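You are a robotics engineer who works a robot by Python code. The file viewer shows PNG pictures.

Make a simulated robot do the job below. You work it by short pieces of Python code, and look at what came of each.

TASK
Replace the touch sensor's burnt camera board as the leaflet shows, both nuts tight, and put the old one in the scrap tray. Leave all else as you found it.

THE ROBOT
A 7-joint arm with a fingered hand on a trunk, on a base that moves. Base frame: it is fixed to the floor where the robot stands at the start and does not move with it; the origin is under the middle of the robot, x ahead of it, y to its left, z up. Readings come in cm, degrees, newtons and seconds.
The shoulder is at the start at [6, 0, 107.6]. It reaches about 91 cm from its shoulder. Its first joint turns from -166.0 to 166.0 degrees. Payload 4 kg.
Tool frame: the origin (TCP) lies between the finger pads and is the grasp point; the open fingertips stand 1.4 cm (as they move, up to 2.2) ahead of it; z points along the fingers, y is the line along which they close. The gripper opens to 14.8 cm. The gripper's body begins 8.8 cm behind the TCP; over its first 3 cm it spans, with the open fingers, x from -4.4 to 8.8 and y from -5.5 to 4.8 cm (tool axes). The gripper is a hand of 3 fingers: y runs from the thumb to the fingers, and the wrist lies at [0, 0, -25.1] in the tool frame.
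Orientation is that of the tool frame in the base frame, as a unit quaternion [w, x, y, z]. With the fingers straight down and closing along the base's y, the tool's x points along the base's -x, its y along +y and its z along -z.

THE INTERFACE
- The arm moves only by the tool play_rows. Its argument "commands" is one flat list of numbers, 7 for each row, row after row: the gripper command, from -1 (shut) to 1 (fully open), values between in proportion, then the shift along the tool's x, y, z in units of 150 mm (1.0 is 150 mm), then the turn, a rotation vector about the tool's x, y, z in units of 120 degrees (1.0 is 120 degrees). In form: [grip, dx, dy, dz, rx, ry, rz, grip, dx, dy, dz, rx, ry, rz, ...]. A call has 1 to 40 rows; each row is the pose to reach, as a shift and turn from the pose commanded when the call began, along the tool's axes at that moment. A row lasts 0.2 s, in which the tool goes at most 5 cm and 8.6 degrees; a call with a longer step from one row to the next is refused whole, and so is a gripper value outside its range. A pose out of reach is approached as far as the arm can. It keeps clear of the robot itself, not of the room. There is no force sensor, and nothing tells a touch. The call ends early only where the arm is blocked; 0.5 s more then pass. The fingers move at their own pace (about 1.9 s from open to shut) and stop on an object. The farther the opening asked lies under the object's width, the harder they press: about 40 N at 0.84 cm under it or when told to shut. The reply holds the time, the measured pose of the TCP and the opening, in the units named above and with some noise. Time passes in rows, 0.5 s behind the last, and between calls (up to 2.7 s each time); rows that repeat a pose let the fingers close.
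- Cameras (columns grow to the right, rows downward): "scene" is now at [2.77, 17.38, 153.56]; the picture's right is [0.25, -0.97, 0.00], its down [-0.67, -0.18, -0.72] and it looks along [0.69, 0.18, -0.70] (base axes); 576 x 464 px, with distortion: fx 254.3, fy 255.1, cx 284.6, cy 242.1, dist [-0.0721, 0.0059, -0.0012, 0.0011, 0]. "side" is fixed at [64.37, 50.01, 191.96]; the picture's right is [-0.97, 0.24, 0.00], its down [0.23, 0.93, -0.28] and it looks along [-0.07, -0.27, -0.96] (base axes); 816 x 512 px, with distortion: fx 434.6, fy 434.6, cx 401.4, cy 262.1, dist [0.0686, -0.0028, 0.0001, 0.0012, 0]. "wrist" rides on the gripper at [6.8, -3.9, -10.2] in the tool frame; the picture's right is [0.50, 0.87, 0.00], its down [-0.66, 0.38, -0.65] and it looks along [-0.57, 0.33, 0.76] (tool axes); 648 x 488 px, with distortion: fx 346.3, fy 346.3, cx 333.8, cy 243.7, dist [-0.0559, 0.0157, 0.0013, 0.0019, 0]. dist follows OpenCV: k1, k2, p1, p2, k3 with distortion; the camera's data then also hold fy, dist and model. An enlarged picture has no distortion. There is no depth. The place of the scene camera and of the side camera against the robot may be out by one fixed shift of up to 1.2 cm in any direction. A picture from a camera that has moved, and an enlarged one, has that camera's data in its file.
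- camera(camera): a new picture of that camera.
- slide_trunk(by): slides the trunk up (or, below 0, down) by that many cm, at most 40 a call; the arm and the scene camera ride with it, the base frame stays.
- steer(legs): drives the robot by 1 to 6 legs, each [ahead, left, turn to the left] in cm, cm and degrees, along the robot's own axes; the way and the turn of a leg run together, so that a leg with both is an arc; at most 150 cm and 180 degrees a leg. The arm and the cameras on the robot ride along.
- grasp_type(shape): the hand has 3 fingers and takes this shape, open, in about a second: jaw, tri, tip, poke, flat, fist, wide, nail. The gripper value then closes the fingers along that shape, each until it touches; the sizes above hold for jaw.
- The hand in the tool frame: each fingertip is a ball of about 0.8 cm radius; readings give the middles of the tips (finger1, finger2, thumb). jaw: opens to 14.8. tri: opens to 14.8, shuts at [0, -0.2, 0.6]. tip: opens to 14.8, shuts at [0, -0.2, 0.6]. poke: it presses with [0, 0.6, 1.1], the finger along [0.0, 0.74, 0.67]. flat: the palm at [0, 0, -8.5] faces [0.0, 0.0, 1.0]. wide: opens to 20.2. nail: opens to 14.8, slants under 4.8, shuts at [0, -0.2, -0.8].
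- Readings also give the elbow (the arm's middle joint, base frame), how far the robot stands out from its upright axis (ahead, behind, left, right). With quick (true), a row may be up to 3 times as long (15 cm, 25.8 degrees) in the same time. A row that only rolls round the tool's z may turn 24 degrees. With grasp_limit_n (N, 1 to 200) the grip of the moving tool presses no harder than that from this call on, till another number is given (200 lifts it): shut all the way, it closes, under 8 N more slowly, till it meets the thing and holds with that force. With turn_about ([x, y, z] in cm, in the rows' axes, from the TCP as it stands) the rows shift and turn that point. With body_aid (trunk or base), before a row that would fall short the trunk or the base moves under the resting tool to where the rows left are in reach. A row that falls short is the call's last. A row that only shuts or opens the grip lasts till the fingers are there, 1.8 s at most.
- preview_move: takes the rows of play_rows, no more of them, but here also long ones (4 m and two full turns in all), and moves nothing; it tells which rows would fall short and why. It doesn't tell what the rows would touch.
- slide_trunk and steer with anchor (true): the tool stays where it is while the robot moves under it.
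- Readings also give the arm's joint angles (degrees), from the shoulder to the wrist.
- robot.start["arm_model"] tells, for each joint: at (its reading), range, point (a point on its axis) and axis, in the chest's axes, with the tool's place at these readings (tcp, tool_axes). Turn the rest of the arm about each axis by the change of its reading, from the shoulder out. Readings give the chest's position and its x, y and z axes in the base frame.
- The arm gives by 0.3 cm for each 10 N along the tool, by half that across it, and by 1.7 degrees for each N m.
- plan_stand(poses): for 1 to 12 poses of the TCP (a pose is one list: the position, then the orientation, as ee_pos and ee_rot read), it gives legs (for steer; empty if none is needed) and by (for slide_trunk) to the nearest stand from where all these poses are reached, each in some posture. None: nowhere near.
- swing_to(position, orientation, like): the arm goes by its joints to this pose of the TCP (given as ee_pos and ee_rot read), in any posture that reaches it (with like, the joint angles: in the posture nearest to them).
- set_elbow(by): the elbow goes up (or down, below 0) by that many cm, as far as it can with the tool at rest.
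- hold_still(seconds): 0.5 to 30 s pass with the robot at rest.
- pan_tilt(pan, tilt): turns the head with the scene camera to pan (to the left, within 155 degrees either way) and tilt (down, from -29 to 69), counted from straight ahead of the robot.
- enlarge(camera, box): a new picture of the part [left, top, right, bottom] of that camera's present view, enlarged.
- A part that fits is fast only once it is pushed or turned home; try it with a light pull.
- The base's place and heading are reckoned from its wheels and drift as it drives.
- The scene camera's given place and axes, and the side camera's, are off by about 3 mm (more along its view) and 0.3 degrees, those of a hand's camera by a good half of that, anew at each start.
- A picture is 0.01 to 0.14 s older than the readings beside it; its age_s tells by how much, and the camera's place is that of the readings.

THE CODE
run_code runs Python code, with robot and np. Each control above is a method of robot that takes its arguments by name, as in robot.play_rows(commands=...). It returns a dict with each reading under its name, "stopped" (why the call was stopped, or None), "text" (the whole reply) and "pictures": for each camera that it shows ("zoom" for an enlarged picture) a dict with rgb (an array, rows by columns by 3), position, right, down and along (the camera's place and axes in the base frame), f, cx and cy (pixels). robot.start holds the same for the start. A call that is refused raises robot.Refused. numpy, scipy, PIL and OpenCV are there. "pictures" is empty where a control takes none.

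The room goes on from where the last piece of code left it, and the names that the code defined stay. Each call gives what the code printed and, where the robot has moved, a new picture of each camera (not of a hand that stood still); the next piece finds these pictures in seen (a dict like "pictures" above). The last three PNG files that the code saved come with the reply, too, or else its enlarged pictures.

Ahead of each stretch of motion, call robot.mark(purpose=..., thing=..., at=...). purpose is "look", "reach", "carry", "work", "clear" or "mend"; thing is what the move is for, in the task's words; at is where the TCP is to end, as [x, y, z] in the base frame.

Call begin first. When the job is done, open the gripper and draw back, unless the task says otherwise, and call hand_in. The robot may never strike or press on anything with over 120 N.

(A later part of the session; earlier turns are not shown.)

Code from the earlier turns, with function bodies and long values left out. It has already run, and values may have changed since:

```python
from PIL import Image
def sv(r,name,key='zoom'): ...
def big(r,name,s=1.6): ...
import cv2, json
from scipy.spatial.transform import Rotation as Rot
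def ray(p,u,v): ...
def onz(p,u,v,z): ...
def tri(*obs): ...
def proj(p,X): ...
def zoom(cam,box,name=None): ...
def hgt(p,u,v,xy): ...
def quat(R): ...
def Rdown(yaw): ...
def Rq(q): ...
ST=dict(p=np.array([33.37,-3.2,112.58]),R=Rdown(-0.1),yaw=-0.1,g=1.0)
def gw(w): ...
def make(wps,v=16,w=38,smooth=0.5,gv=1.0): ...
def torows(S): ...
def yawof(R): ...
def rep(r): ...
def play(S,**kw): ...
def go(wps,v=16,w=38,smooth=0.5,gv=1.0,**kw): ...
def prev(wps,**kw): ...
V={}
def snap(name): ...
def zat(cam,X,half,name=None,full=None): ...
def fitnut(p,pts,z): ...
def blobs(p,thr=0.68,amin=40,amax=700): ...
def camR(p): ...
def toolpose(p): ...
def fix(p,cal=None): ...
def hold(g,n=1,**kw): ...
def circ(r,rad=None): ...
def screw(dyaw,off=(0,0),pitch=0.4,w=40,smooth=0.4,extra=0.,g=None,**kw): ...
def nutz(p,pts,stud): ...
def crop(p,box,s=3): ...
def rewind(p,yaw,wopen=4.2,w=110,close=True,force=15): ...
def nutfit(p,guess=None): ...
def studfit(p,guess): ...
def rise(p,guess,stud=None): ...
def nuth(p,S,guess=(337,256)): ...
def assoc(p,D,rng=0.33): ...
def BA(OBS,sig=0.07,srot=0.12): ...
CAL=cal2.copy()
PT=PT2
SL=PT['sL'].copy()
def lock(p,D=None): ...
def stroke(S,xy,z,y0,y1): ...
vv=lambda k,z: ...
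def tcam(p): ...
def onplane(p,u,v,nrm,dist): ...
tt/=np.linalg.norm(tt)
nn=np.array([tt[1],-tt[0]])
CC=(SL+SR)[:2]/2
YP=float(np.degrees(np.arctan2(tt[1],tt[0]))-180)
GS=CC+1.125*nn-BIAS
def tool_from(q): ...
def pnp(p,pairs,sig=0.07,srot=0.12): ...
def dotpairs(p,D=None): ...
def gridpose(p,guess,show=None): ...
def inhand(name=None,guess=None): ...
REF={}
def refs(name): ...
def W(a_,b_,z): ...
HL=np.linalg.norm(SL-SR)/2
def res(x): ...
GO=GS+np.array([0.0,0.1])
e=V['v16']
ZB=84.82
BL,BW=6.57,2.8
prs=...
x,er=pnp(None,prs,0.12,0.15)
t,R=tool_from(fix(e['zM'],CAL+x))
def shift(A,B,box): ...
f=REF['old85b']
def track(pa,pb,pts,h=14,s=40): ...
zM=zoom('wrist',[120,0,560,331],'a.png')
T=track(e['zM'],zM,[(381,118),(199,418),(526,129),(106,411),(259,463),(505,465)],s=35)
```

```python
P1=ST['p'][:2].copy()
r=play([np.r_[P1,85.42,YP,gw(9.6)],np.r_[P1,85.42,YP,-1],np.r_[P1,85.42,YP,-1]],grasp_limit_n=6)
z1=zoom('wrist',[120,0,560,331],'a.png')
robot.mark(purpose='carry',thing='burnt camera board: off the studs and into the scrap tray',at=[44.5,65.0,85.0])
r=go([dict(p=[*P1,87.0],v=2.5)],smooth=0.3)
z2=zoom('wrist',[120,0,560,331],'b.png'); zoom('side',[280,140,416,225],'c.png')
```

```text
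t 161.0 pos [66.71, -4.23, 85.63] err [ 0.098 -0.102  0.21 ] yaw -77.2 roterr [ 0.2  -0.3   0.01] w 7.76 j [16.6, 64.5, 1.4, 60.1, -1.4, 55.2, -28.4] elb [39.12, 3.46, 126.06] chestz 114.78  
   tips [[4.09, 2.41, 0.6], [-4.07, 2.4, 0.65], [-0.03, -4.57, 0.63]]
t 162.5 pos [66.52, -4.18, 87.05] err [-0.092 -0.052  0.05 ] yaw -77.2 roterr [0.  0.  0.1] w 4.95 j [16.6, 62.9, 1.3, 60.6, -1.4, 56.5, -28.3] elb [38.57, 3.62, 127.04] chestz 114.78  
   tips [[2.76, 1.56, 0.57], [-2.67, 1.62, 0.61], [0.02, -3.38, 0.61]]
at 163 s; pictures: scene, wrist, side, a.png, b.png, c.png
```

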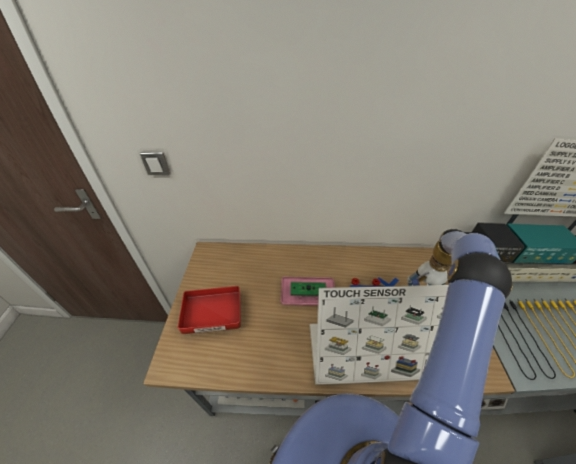

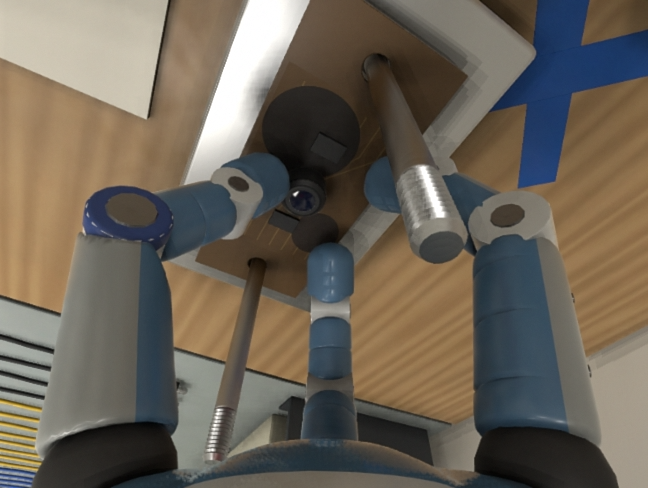

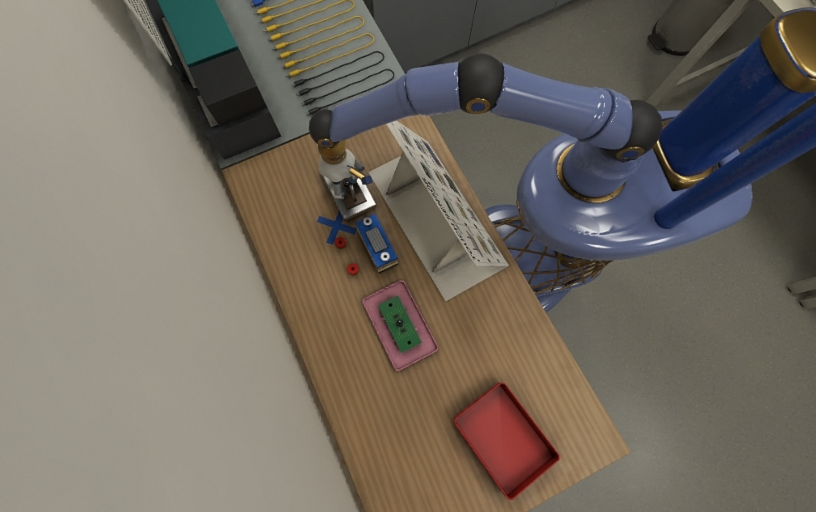

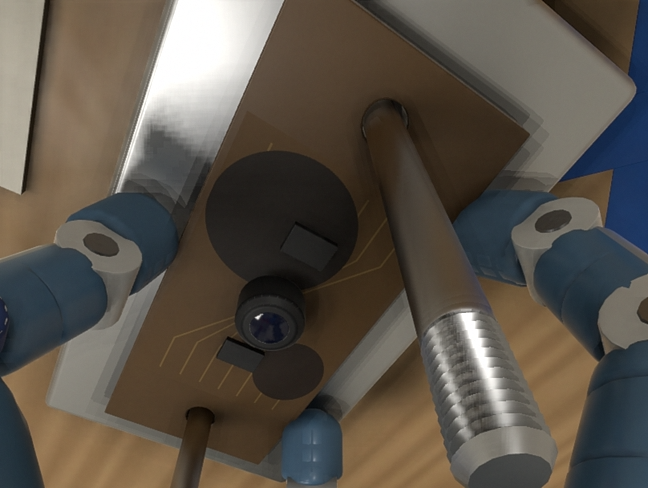

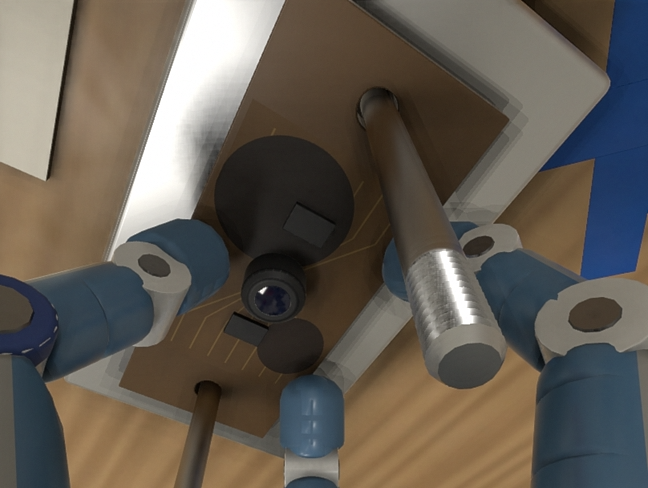

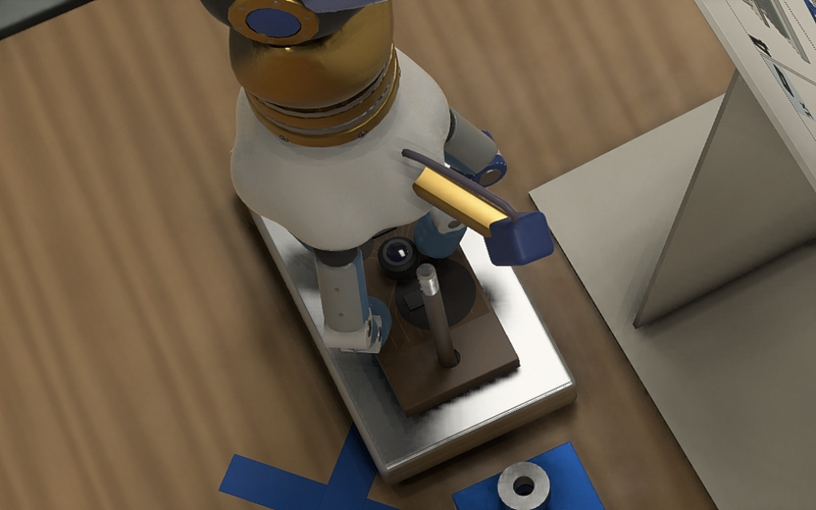

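```python
p=robot.camera(camera='wrist')['pictures']['wrist']; Image.fromarray(p['rgb']).save('a.png')
zl=zoom('wrist',[250,150,360,233],'b.png'); zoom('side',[325,160,370,205],'c.png')
q=vv('v3','zP'); cb=(PT['hR']+PT['hL'])/2
print('new lens top',hgt(q,298,349,cb[:2]),'board top',cb[2]); q=vv('v6','zP'); print(hgt(q,347,347,cb[:2]))
print('thickness',hgt(vv('v3','zP'),419,193,PT['gNR'][:2]),hgt(vv('v3','zP'),416,224,PT['gNR'][:2]))
qq=fix(e['zM'],CAL+x); print('old lens top',hgt(qq,266,322,CC),'dia',np.linalg.norm(onz(qq,233,318,86)-onz(qq,303,318,86)))
print('chip',[ ((onz(qq,*uv,85.05)[:2]-CC)@np.c_[tt,nn]).round(2) for uv in [(292,221),(335,243),(320,268),(278,248),(226,337),(262,351),(252,371),(216,357)]])
```

```text
new lens top [60.72  34.975 85.236] board top 84.2631655453163
[60.61  34.962 85.3  ]
thickness [59.515 28.06  83.376] [59.47  28.05  84.206]
old lens top [65.602 -4.523 85.802] dia 1.7313183416536428
chip [array([ 2.4 , -0.59]), array([2.41, 0.57]), array([1.64, 0.6 ]), array([ 1.61, -0.56]), array([-1.56, -0.59]), array([-1.52,  0.51]), array([-2.37,  0.58]), array([-2.39, -0.56])]
at 164 s; pictures: a.png, b.png, c.png
```

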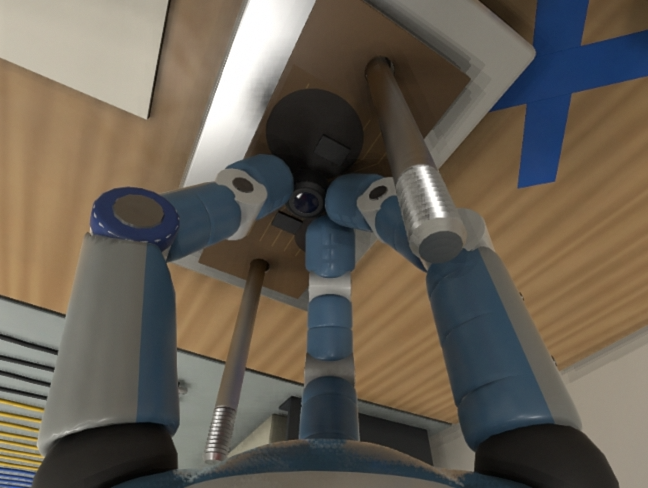

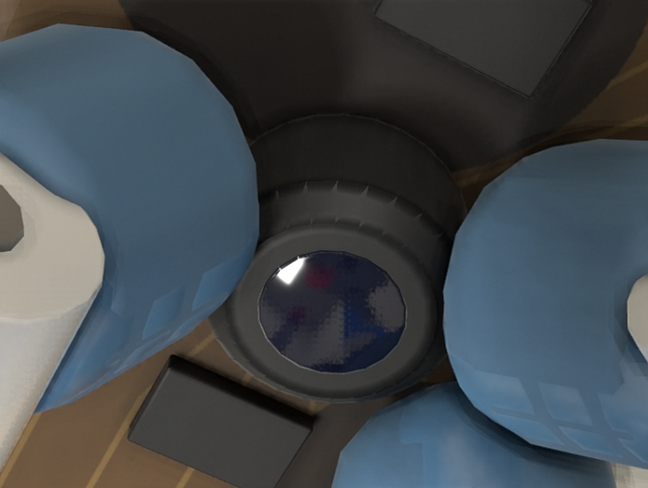

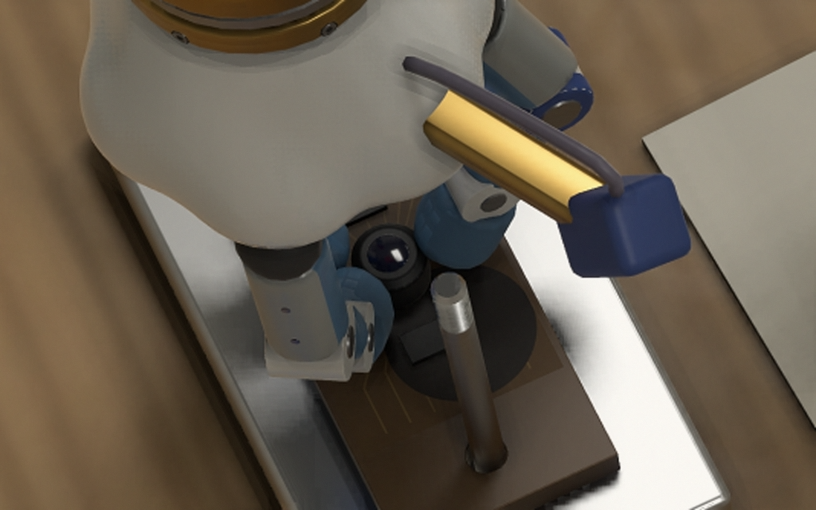

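```python
ez=np.array([0,0,1.]); lens=onplane(tcam(zl),333,311,ez,1.25); print('lens in tool',lens)
GL=P1+lens[0]*tt+lens[1]*nn
robot.mark(purpose='mend',thing='burnt camera board: new hold on its lens barrel',at=[*map(float,GL),86.4])
S=[np.r_[ST['p'],YP,gw(3.4)]]; g0=ST['g']; ST['g']=gw(3.4)
S+=list(make([dict(p=[*GL,87.1],T=0.4),dict(p=[*GL,86.35],g=gw(2.5),T=0.5)],smooth=0.2)); ST['g']=g0
r=play(S,grasp_limit_n=10)
MB=[255,140,405,253]
zl=zoom('wrist',MB,'a.png'); zM=zoom('wrist',[120,0,560,331],'b.png'); zoom('side',[325,160,370,205],'c.png')
```

```text
lens in tool [-0.278 -0.927  1.25 ]
t 166.6 pos [65.85, -4.65, 86.41] err [ 0.08  -0.046  0.06 ] yaw -77.2 roterr [0.  0.  0.1] w 2.66 j [17.2, 62.3, 1.3, 63.1, -1.5, 54.7, -28.9] elb [38.33, 3.48, 127.19] chestz 114.78  
   tips [[1.41, 0.82, 0.43], [-1.32, 0.67, 0.28], [0.05, -1.69, 0.4]]
at 167 s; pictures: scene, wrist, side, a.png, b.png, c.png
```

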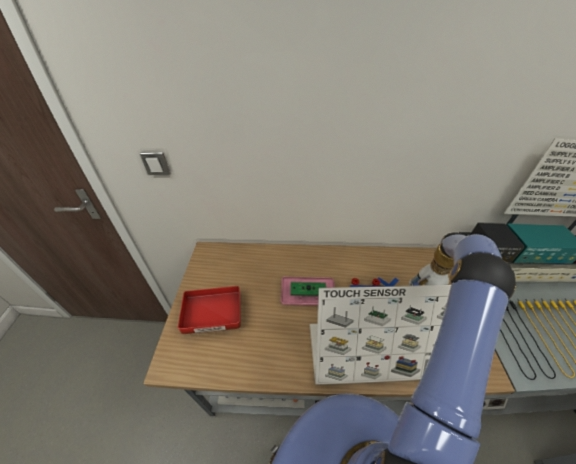

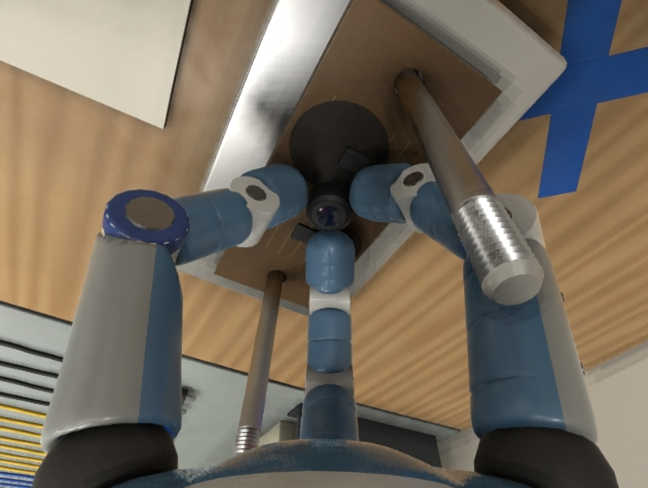

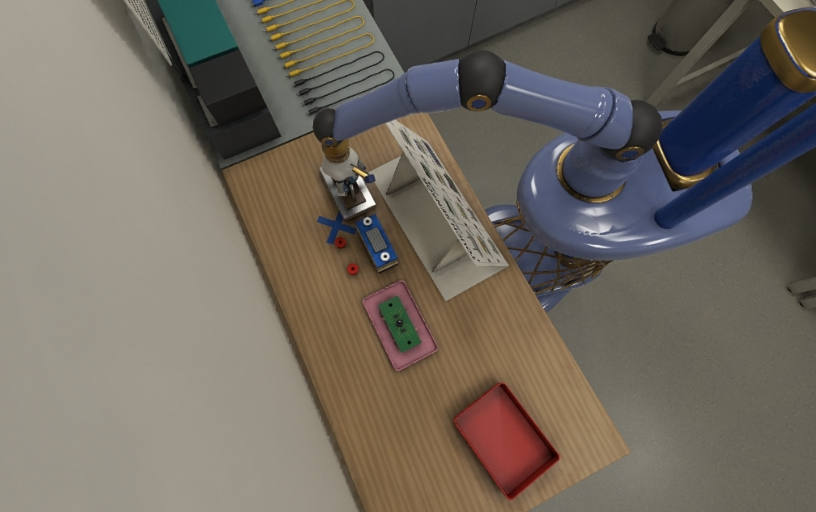

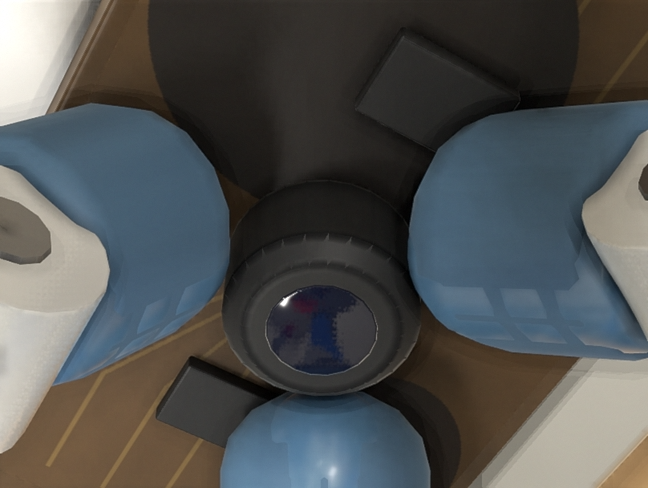

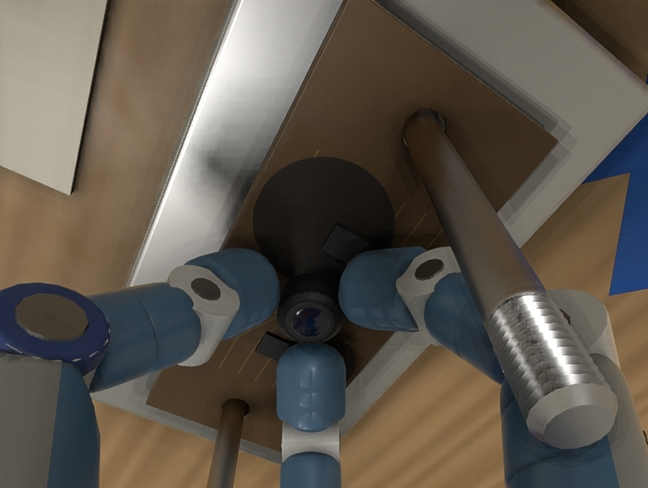

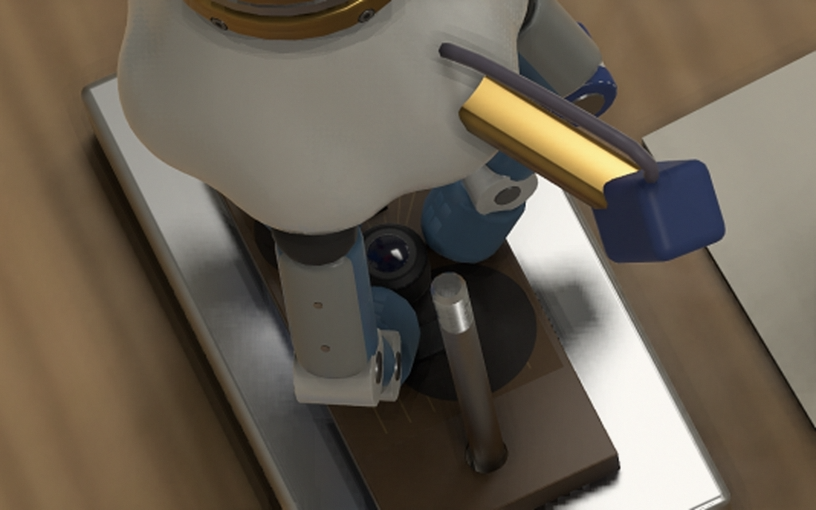

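```python
r=hold(-1,3,grasp_limit_n=10)
zl=zoom('wrist',MB,'a.png')
robot.mark(purpose='carry',thing='burnt camera board: off the studs and into the scrap tray',at=[44.0,65.0,85.0])
r=go([dict(p=[*GL,88.0],v=2.5)],smooth=0.3)
zM=zoom('wrist',[120,0,560,331],'b.png'); zoom('side',[280,140,416,225],'c.png')
```

```text
t 167.3 pos [65.85, -4.65, 86.42] err [ 0.08  -0.046  0.07 ] yaw -77.2 roterr [0.  0.  0.1] w 2.38 j [17.2, 62.3, 1.4, 63.1, -1.5, 54.6, -28.9] elb [38.33, 3.48, 127.19] chestz 114.78  
   tips [[1.2, 0.68, 0.31], [-1.22, 0.76, 0.31], [0.01, -1.61, 0.41]]
t 168.6 pos [65.79, -4.78, 88.13] err [ 0.02  -0.176  0.13 ] yaw -77.2 roterr [0.  0.  0.1] w 2.38 j [17.4, 60.8, 1.4, 63.1, -1.4, 56.2, -29.1] elb [37.92, 3.38, 128.22] chestz 114.78  
   tips [[1.34, 0.78, 0.3], [-1.09, 0.61, 0.3], [0.01, -1.61, 0.41]]
at 169 s; pictures: scene, wrist, side, a.png, b.png, c.png
```

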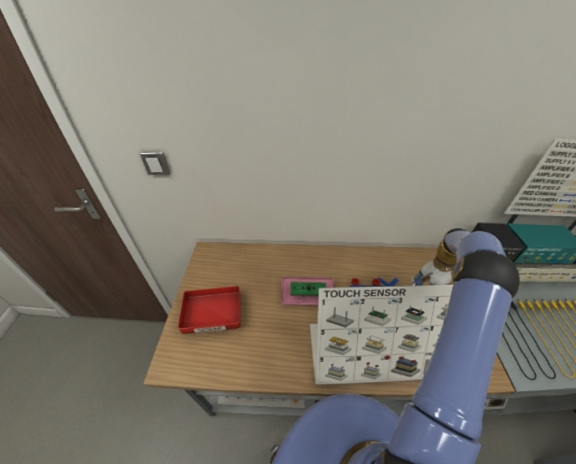

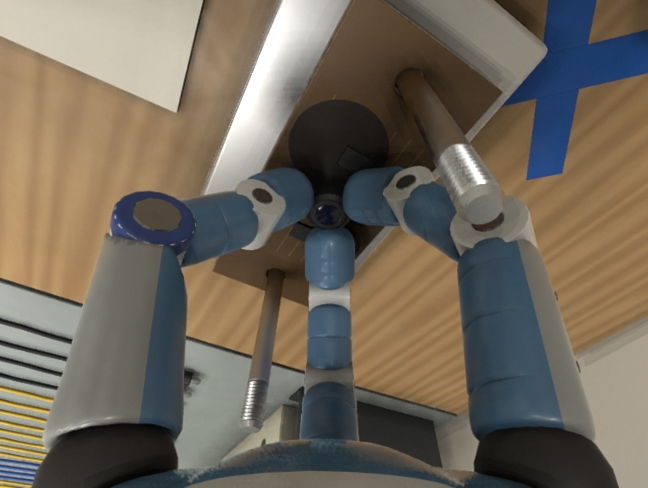

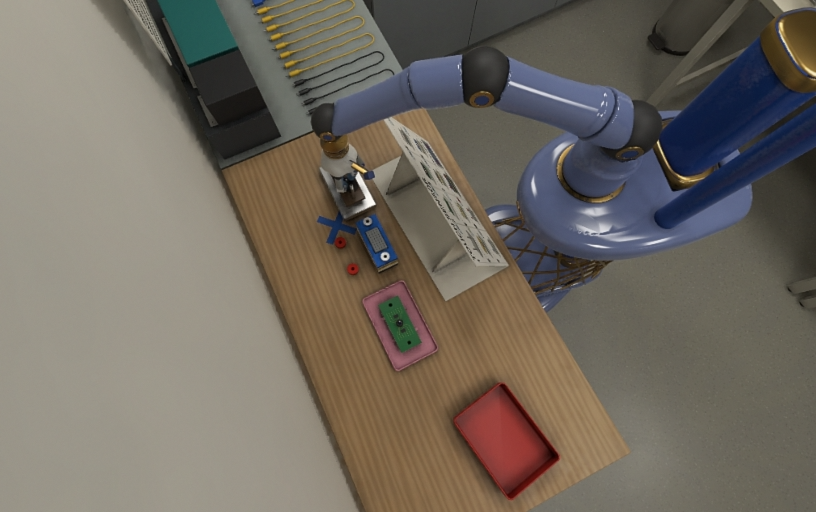

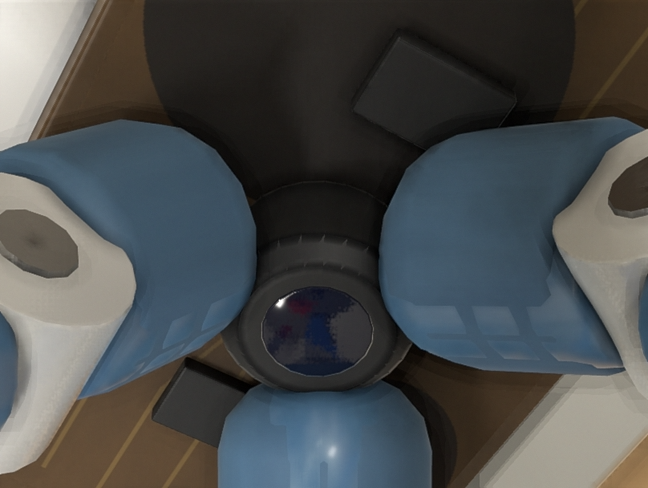

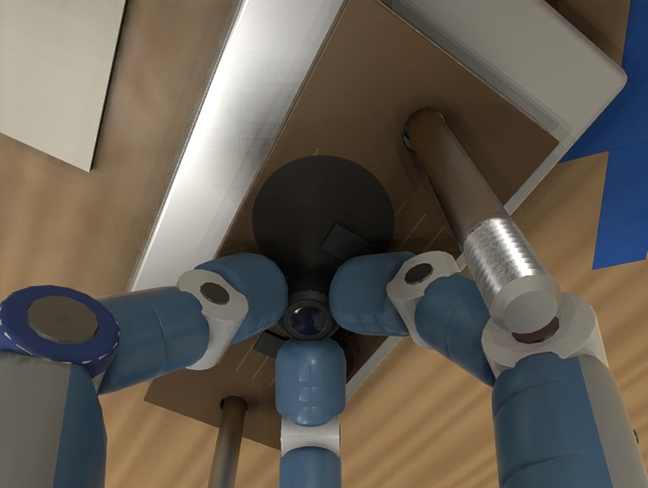

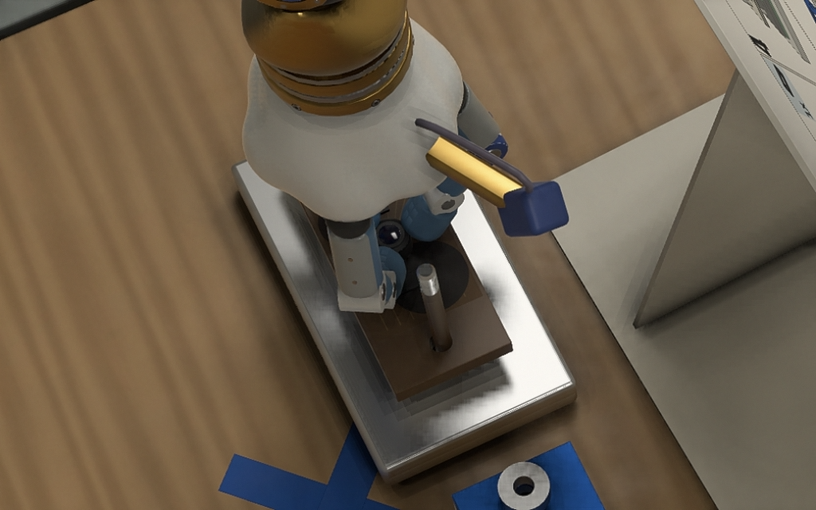

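```python
GL2=GL+np.array([0.0,0.08])
r=go([dict(p=[*GL2,95.2],v=4)],smooth=0.4)
f=refs('oldtop'); f['zM']=zoom('wrist',[120,0,560,331],'a.png'); f['hL']=zoom('wrist',[355,40,465,123],'b.png'); f['hR']=zoom('wrist',[220,235,330,318],'c.png')
```

```text
t 171.5 pos [65.78, -4.59, 95.18] err [ 0.01  -0.066 -0.02 ] yaw -77.2 roterr [0.  0.  0.1] w 1.51 j [17.3, 54.3, 1.5, 62.4, -1.4, 63.3, -29.0] elb [36.33, 3.76, 131.16] chestz 114.78  
   tips [[0.7, 0.25, 0.15], [-0.69, 0.4, 0.14], [0.02, -1.05, 0.31]]
at 172 s; pictures: scene, wrist, side, a.png, b.png, c.png
```

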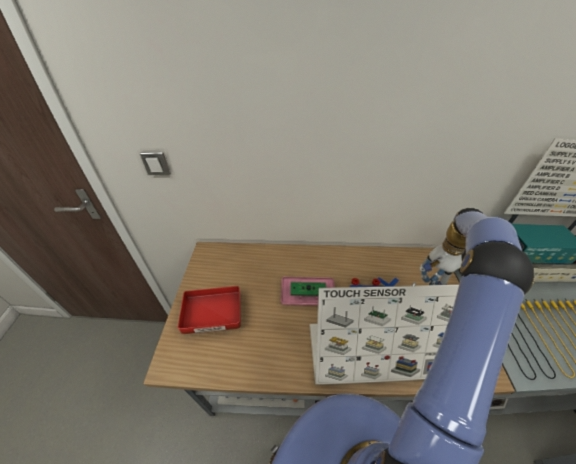

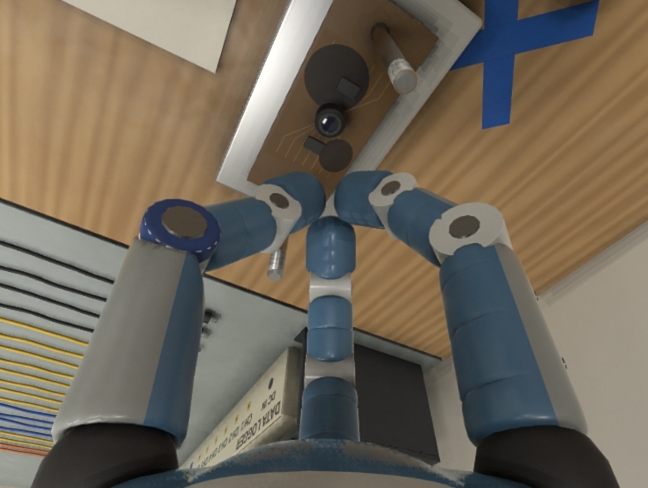

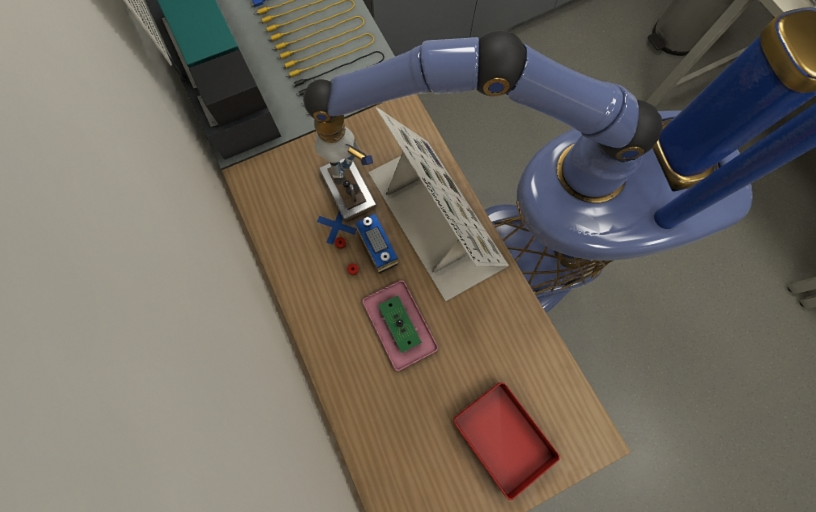

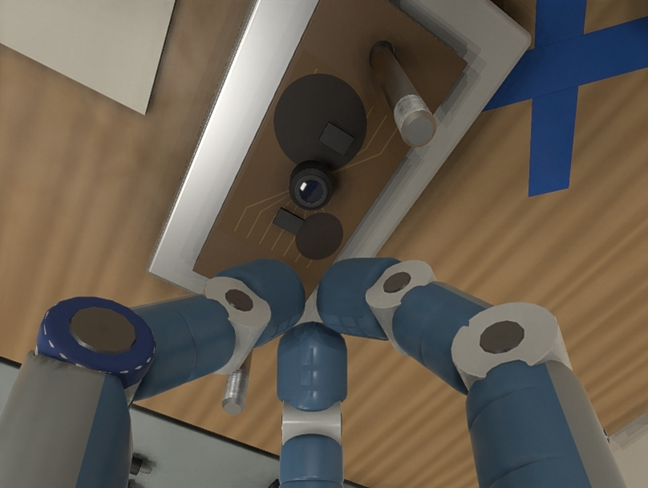

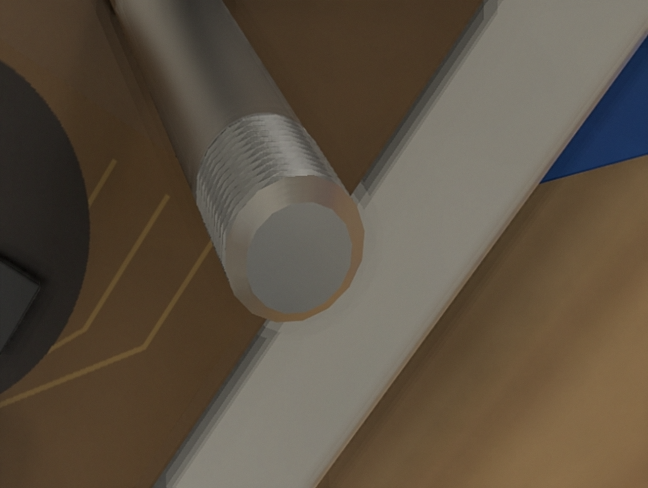

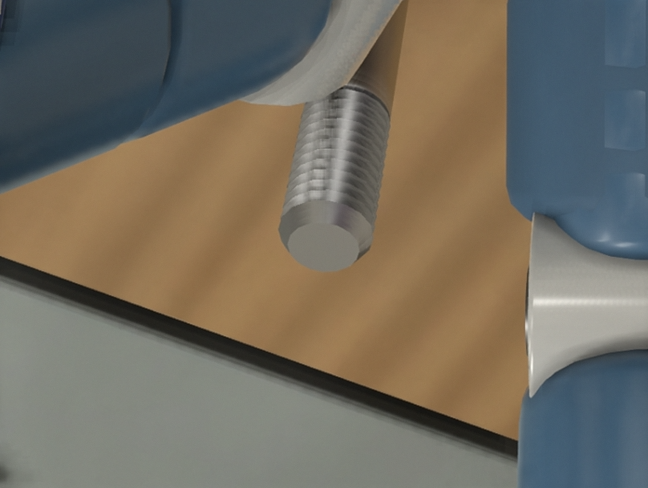

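```python
robot.mark(purpose='mend',thing='burnt camera board: grip its lens barrel low down with the nails',at=[*map(float,GL),85.4])
r=robot.grasp_type(shape='nail'); print(r['text']); ST['g']=1.0
r=go([dict(p=[*GL2,88.2],g=gw(3.0),v=5)],smooth=0.3,grasp_limit_n=10)
zl=zoom('wrist',[215,130,445,303],'a.png'); zoom('side',[320,150,375,205],'c.png'); V['nail']=dict(z=zl,full=robot.camera(camera='wrist')['pictures']['wrist'])
```

```text
time_s: 172.7
ee_pos: [65.77, -4.59, 95.18]
ee_rot: [0.0, 0.623, 0.782, 0.0]
grip_width: 13.87
shape: nail
fingertips: [[6.76, 4.04, 0.69], [-6.82, 3.99, 0.67], [-0.04, -7.93, 0.69]]
joint angles: [17.3, 54.3, 1.5, 62.4, -1.4, 63.3, -28.9]
elbow: [36.33, 3.76, 131.16]
trunk travel left (down, up): [-58.4, 0.6]
robot x, y, heading: [2.46, 12.91, -0.1]
stands out: [70.2, 31.2, 34.0, 28.9]
chest position: [2.51, 12.52, 114.78]
chest axes: [[1.0, -0.0041, -0.0001], [0.0041, 1.0, 0.0], [0.0001, 0.0, 1.0]]
head pan, tilt: [14.6, 44.2]
t 175.3 pos [65.96, -4.42, 88.38] err [0.19  0.104 0.18 ] yaw -77.2 roterr [0.  0.  0.1] w 4.11 j [17.2, 60.5, 1.4, 63.1, -1.5, 56.5, -28.8] elb [38.03, 3.63, 128.14] chestz 114.78  
   tips [[2.02, 1.2, -0.72], [-1.99, 1.25, -0.75], [0.03, -2.63, -0.77]]
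at 175 s; pictures: scene, wrist, side, a.png, c.png
```

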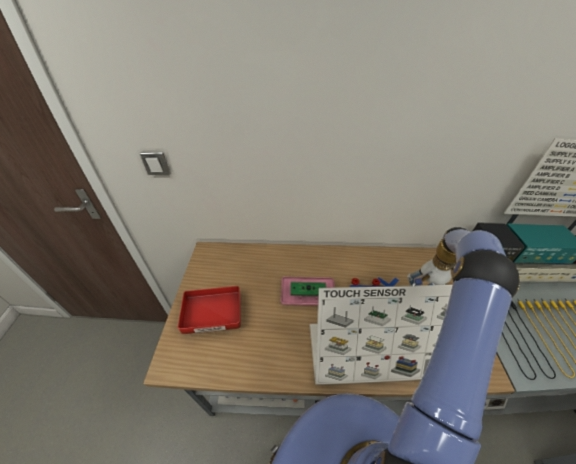

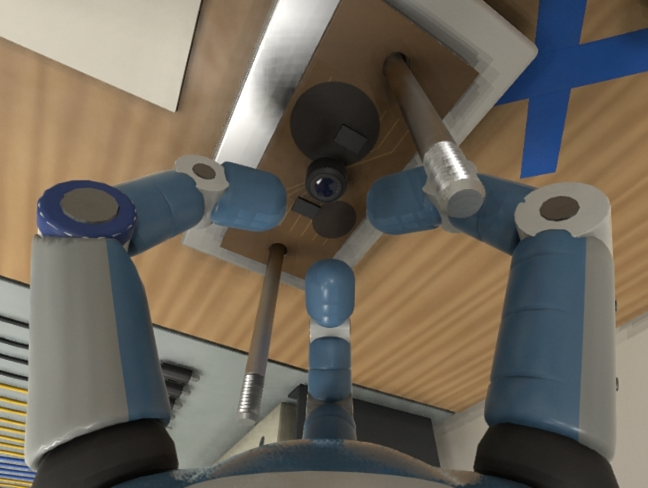

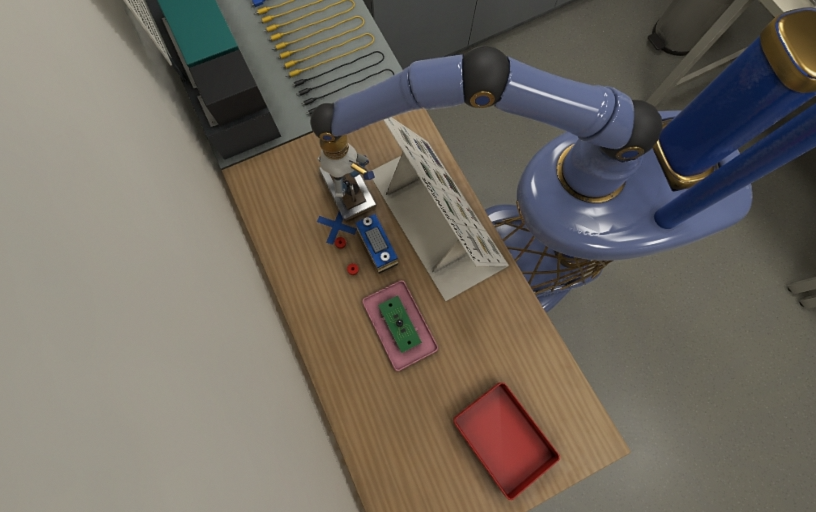

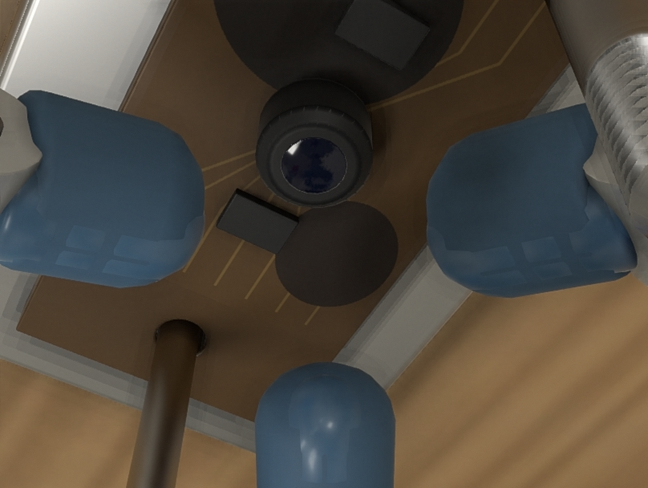

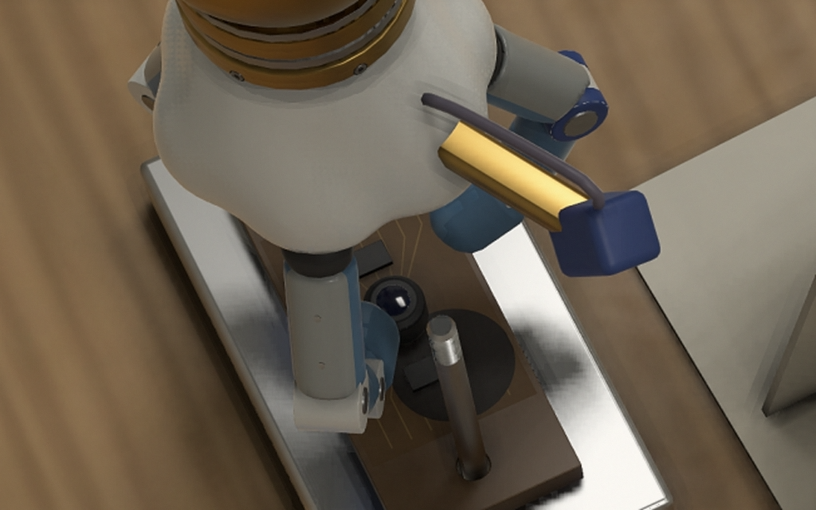

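```python
zM=zoom('wrist',[120,0,560,331]); zh=zoom('wrist',[355,25,465,108],'b.png')
for zt in (2.4,2.5,2.6): print(zt,onplane(tcam(zl),314,164,ez,zt))
print('hole R',[onplane(tcam(zl),179,338,ez,zt+1.0) for zt in (2.4,2.5,2.6)])
lens=onplane(tcam(zl),314,164,ez,2.5)
GL3=ST['p'][:2]+lens[0]*tt+lens[1]*nn; print(GL3,GL)
```

```text
2.4 [ 0.107 -0.262  2.4  ]
2.5 [ 0.053 -0.234  2.5  ]
2.6 [-0.002 -0.205  2.6  ]
hole R [array([-5.07 , -0.325,  3.4  ]), array([-5.158, -0.299,  3.5  ]), array([-5.247, -0.273,  3.6  ])]
[65.53  -4.525] [65.77  -4.604]
at 175 s; pictures: b.png
```

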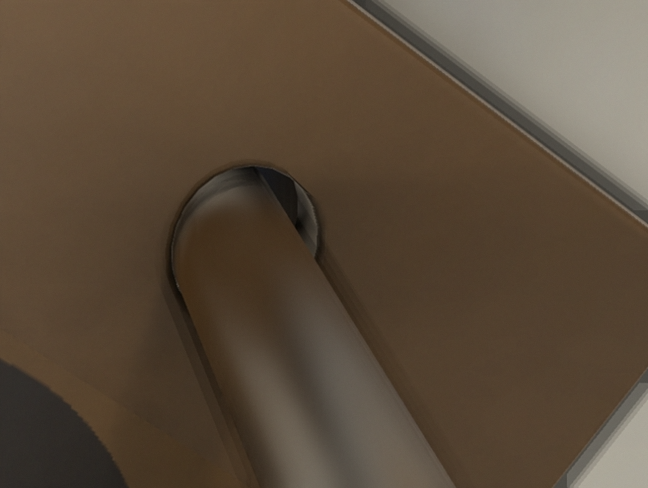

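```python
fa=robot.camera(camera='wrist')['pictures']['wrist']
r=go([dict(p=[*GL2,86.0],v=4),dict(p=[*GL2,85.0],v=2)],smooth=0.3)
zl2=zoom('wrist',[215,130,445,303],'a.png'); zoom('side',[320,150,375,205],'c.png'); fb=robot.camera(camera='wrist')['pictures']['wrist']
print(track(fa,fb,[(204,171),(88,206),(559,208),(330,330)],h=10,s=15))
```

```text
t 177.2 pos [65.83, -4.46, 85.09] err [0.06  0.064 0.09 ] yaw -77.2 roterr [0.  0.  0.1] w 3.02 j [17.2, 63.8, 1.4, 62.6, -1.5, 53.6, -28.8] elb [38.91, 3.32, 126.32] chestz 114.78  
   tips [[1.99, 1.07, -0.79], [-1.99, 1.25, -0.75], [0.01, -2.3, -0.7]]
[[213.067 172.906   0.983]
 [100.048 206.854   0.486]
 [557.104 208.037   0.933]
 [330.    329.8     0.98 ]]
at 177 s; pictures: scene, wrist, side, a.png, c.png
```

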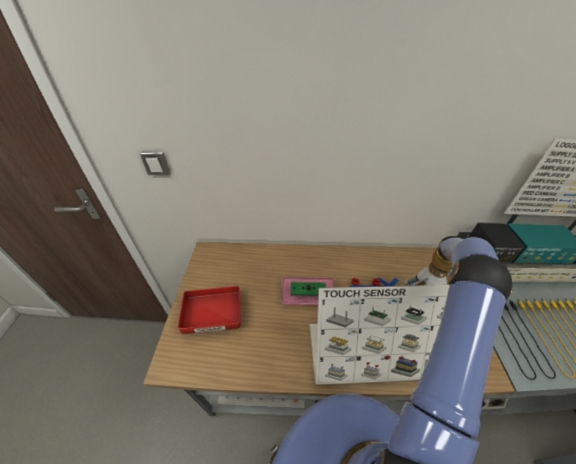

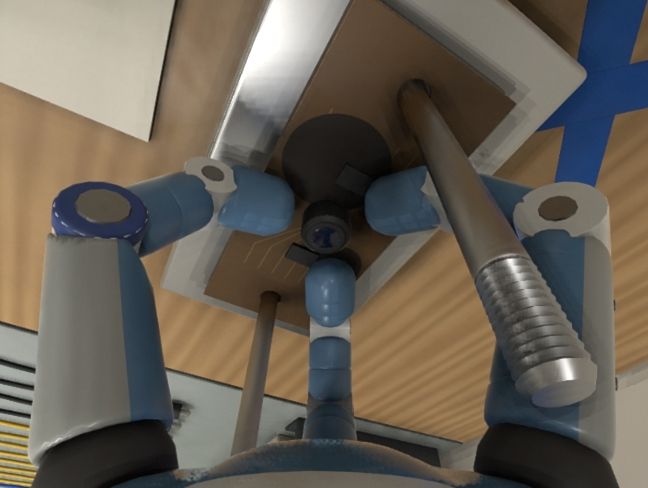

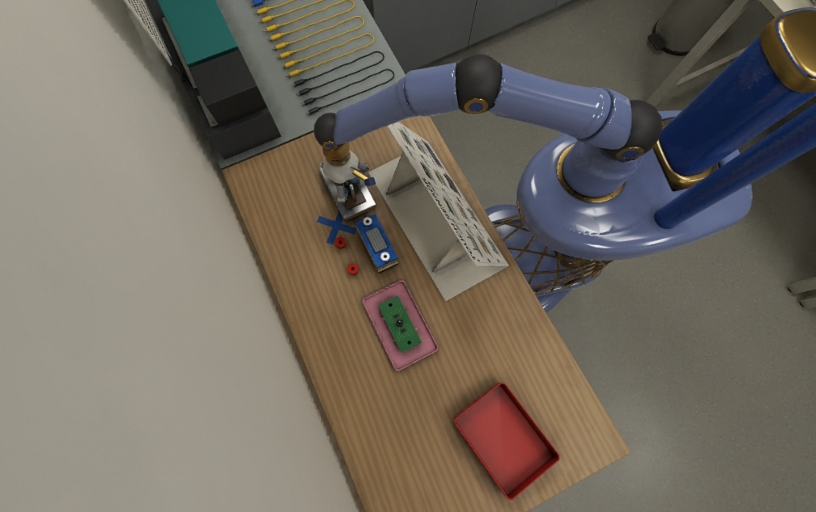

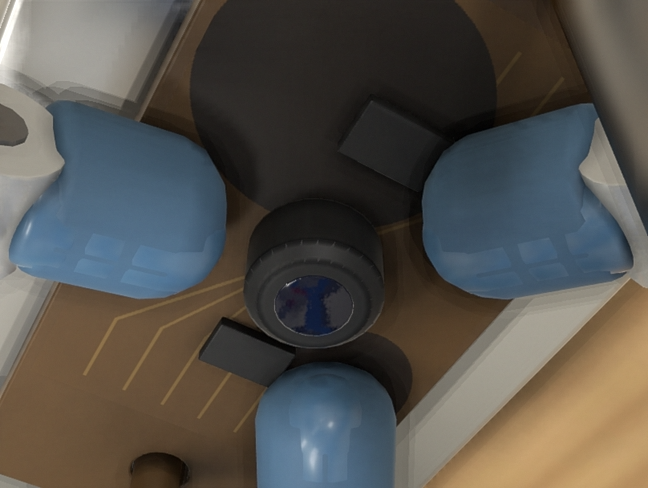

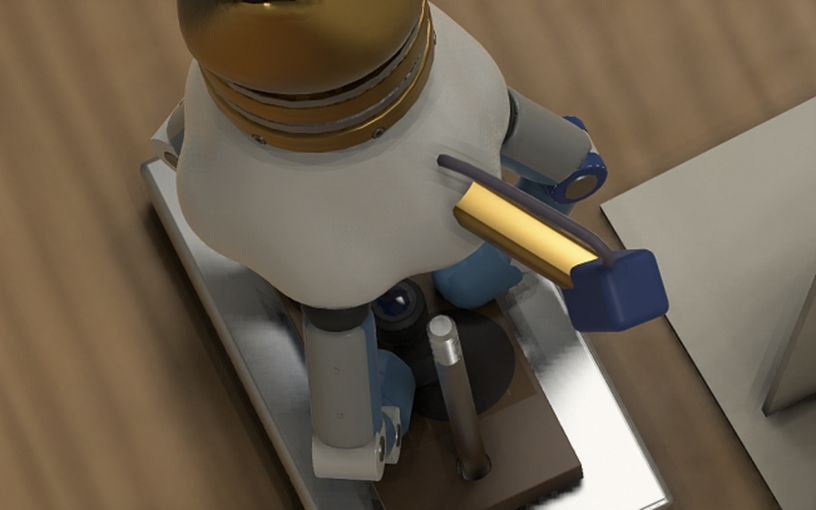

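```python
GL3=GL2-0.1*nn
r=go([dict(p=[*GL3,84.6],T=0.2)],smooth=0.2)
za=zoom('wrist',[215,130,445,303])
r=hold(-1,6,grasp_limit_n=6)
zb2=zoom('wrist',[215,130,445,303]); 
r=go([dict(p=[*GL3,86.6],v=4)],smooth=0.2)
zc=zoom('wrist',[215,130,445,303]); Image.fromarray(np.hstack([za['rgb'],zb2['rgb']])).save('a.png'); Image.fromarray(zc['rgb']).save('b.png'); zoom('side',[280,140,416,225],'c.png')
```

```text
t 178.1 pos [65.91, -4.59, 84.98] err [ 0.238 -0.043  0.38 ] yaw -77.2 roterr [-0.05 -0.25  0.1 ] w 3.12 j [17.2, 63.8, 1.4, 62.9, -1.6, 53.1, -28.8] elb [38.85, 3.34, 126.44] chestz 114.79  
   tips [[1.98, 1.15, -0.88], [-1.99, 1.23, -0.89], [-0.05, -2.26, -0.91]]
t 179.6 pos [65.71, -4.69, 84.87] err [ 0.038 -0.143  0.27 ] yaw -77.2 roterr [ 0.02 -0.16  0.1 ] w 1.9 j [17.3, 63.9, 1.4, 63.0, -1.6, 53.0, -28.9] elb [38.69, 3.09, 126.53] chestz 114.78  
   tips [[1.37, 0.84, -1.01], [-1.16, 0.78, -0.95], [-0.02, -1.56, -1.01]]
t 180.7 pos [65.7, -4.6, 86.68] err [ 0.028 -0.053  0.08 ] yaw -77.2 roterr [0.  0.  0.1] w 1.72 j [17.3, 61.9, 1.4, 63.4, -1.5, 54.7, -28.9] elb [38.25, 3.06, 127.35] chestz 114.78  
   tips [[1.38, 0.83, -0.85], [-1.16, 0.78, -0.95], [0.04, -1.59, -0.88]]
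at 181 s; pictures: scene, wrist, side, a.png, b.png, c.png
```

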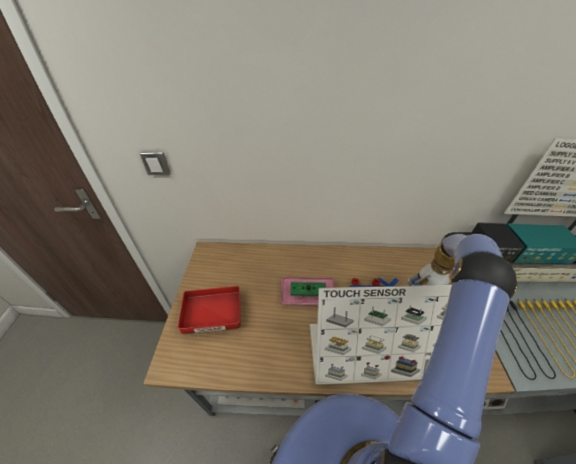

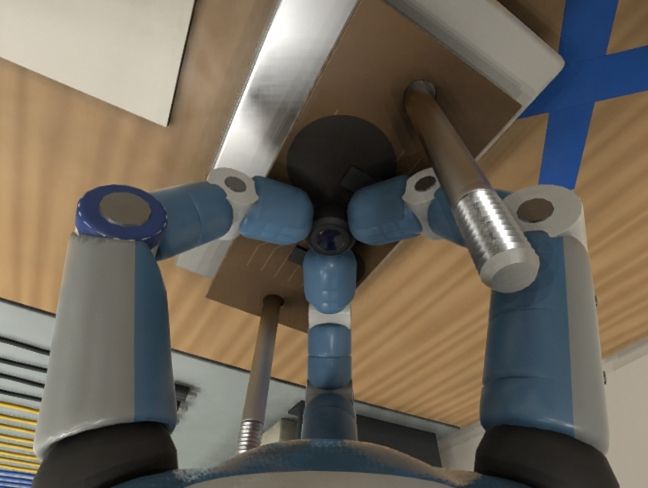

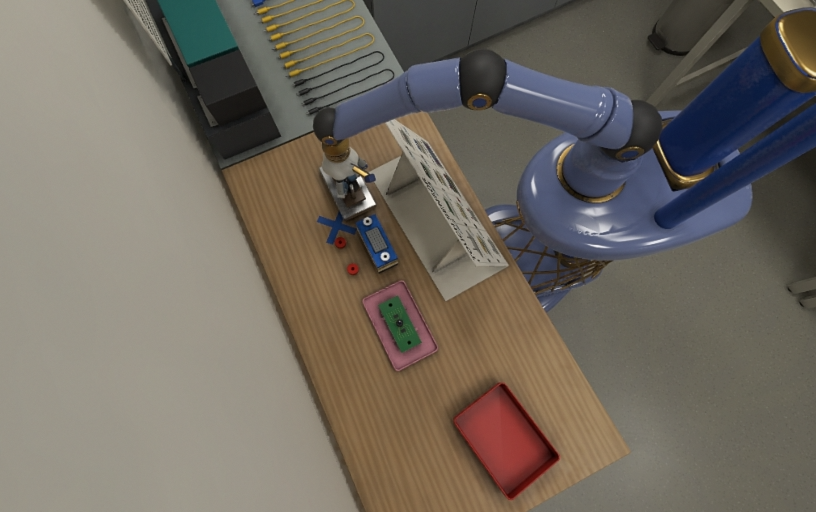

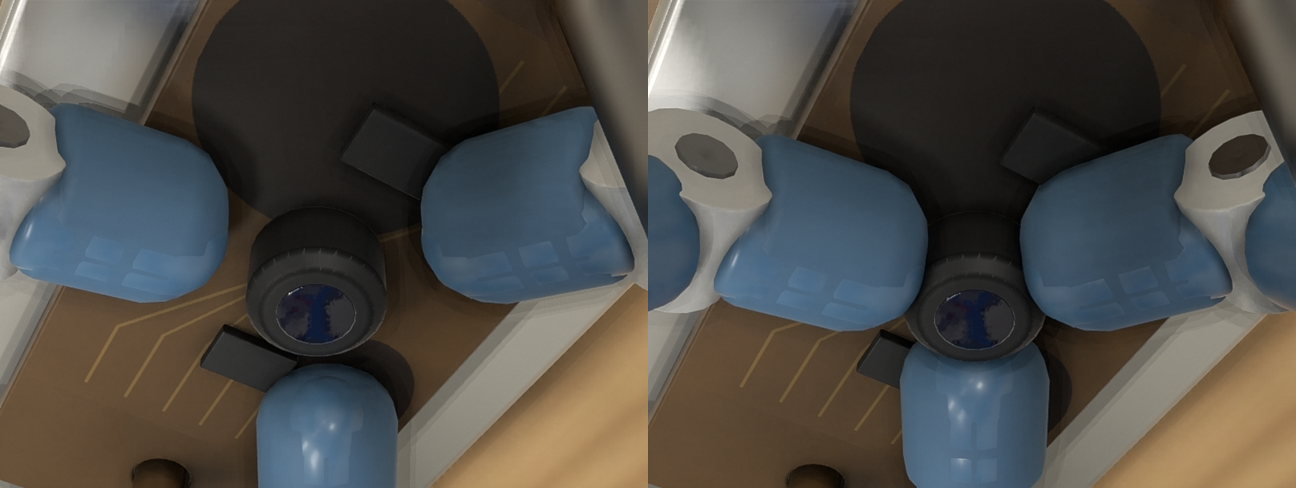

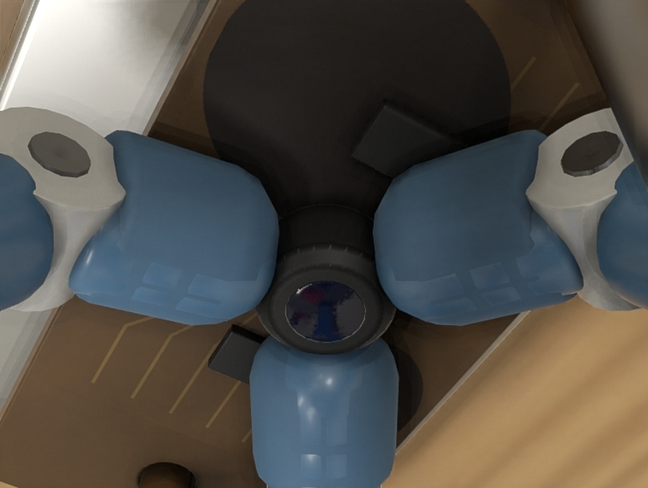

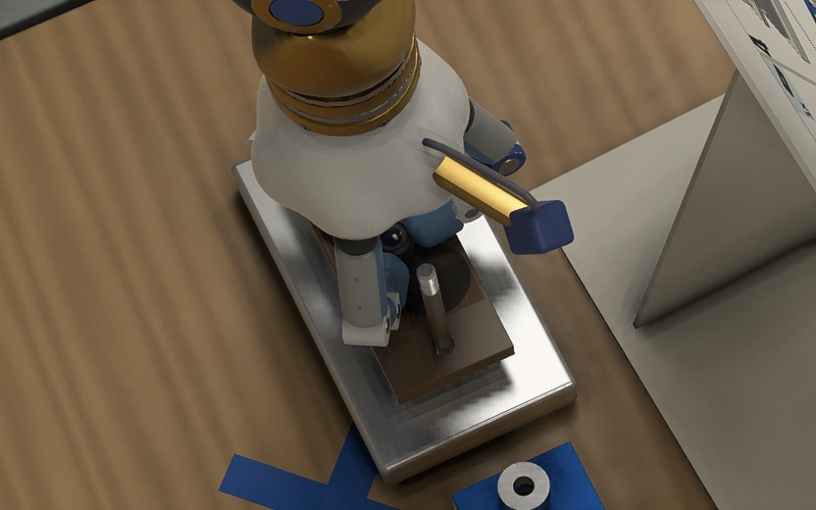

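```python
FB=[120,0,560,331]
m0=zoom('wrist',FB); l0=zc
r=go([dict(p=[*GL3,88.8],v=4)],smooth=0.2)
m1=zoom('wrist',FB,'a.png'); l1=zoom('wrist',[215,130,445,303],'b.png')
pts=[(325,312),(386,101),(235,327),(95,382),(60,153),(590,153),(325,385)]
print(track(l0,l1,pts,h=20,s=20)-np.c_[pts,np.zeros(len(pts))])
```

```text
t 181.9 pos [65.61, -4.75, 88.81] err [-0.062 -0.203  0.01 ] yaw -77.2 roterr [0.  0.  0.1] w 1.72 j [17.4, 59.4, 1.5, 64.1, -1.5, 56.4, -29.0] elb [37.84, 3.25, 128.82] chestz 114.78  
   tips [[1.38, 0.83, -0.85], [-1.23, 0.59, -1.02], [0.04, -1.59, -0.88]]
[[ 0.606  0.004  0.945]
 [ 1.393  1.291  0.953]
 [ 1.398  0.192  0.957]
 [ 2.065 -1.783  0.967]
 [ 1.074  1.063  0.988]
 [ 0.522 -0.2    0.988]
 [-2.126 -0.036  0.988]]
at 182 s; pictures: scene, wrist, side, a.png, b.png
```

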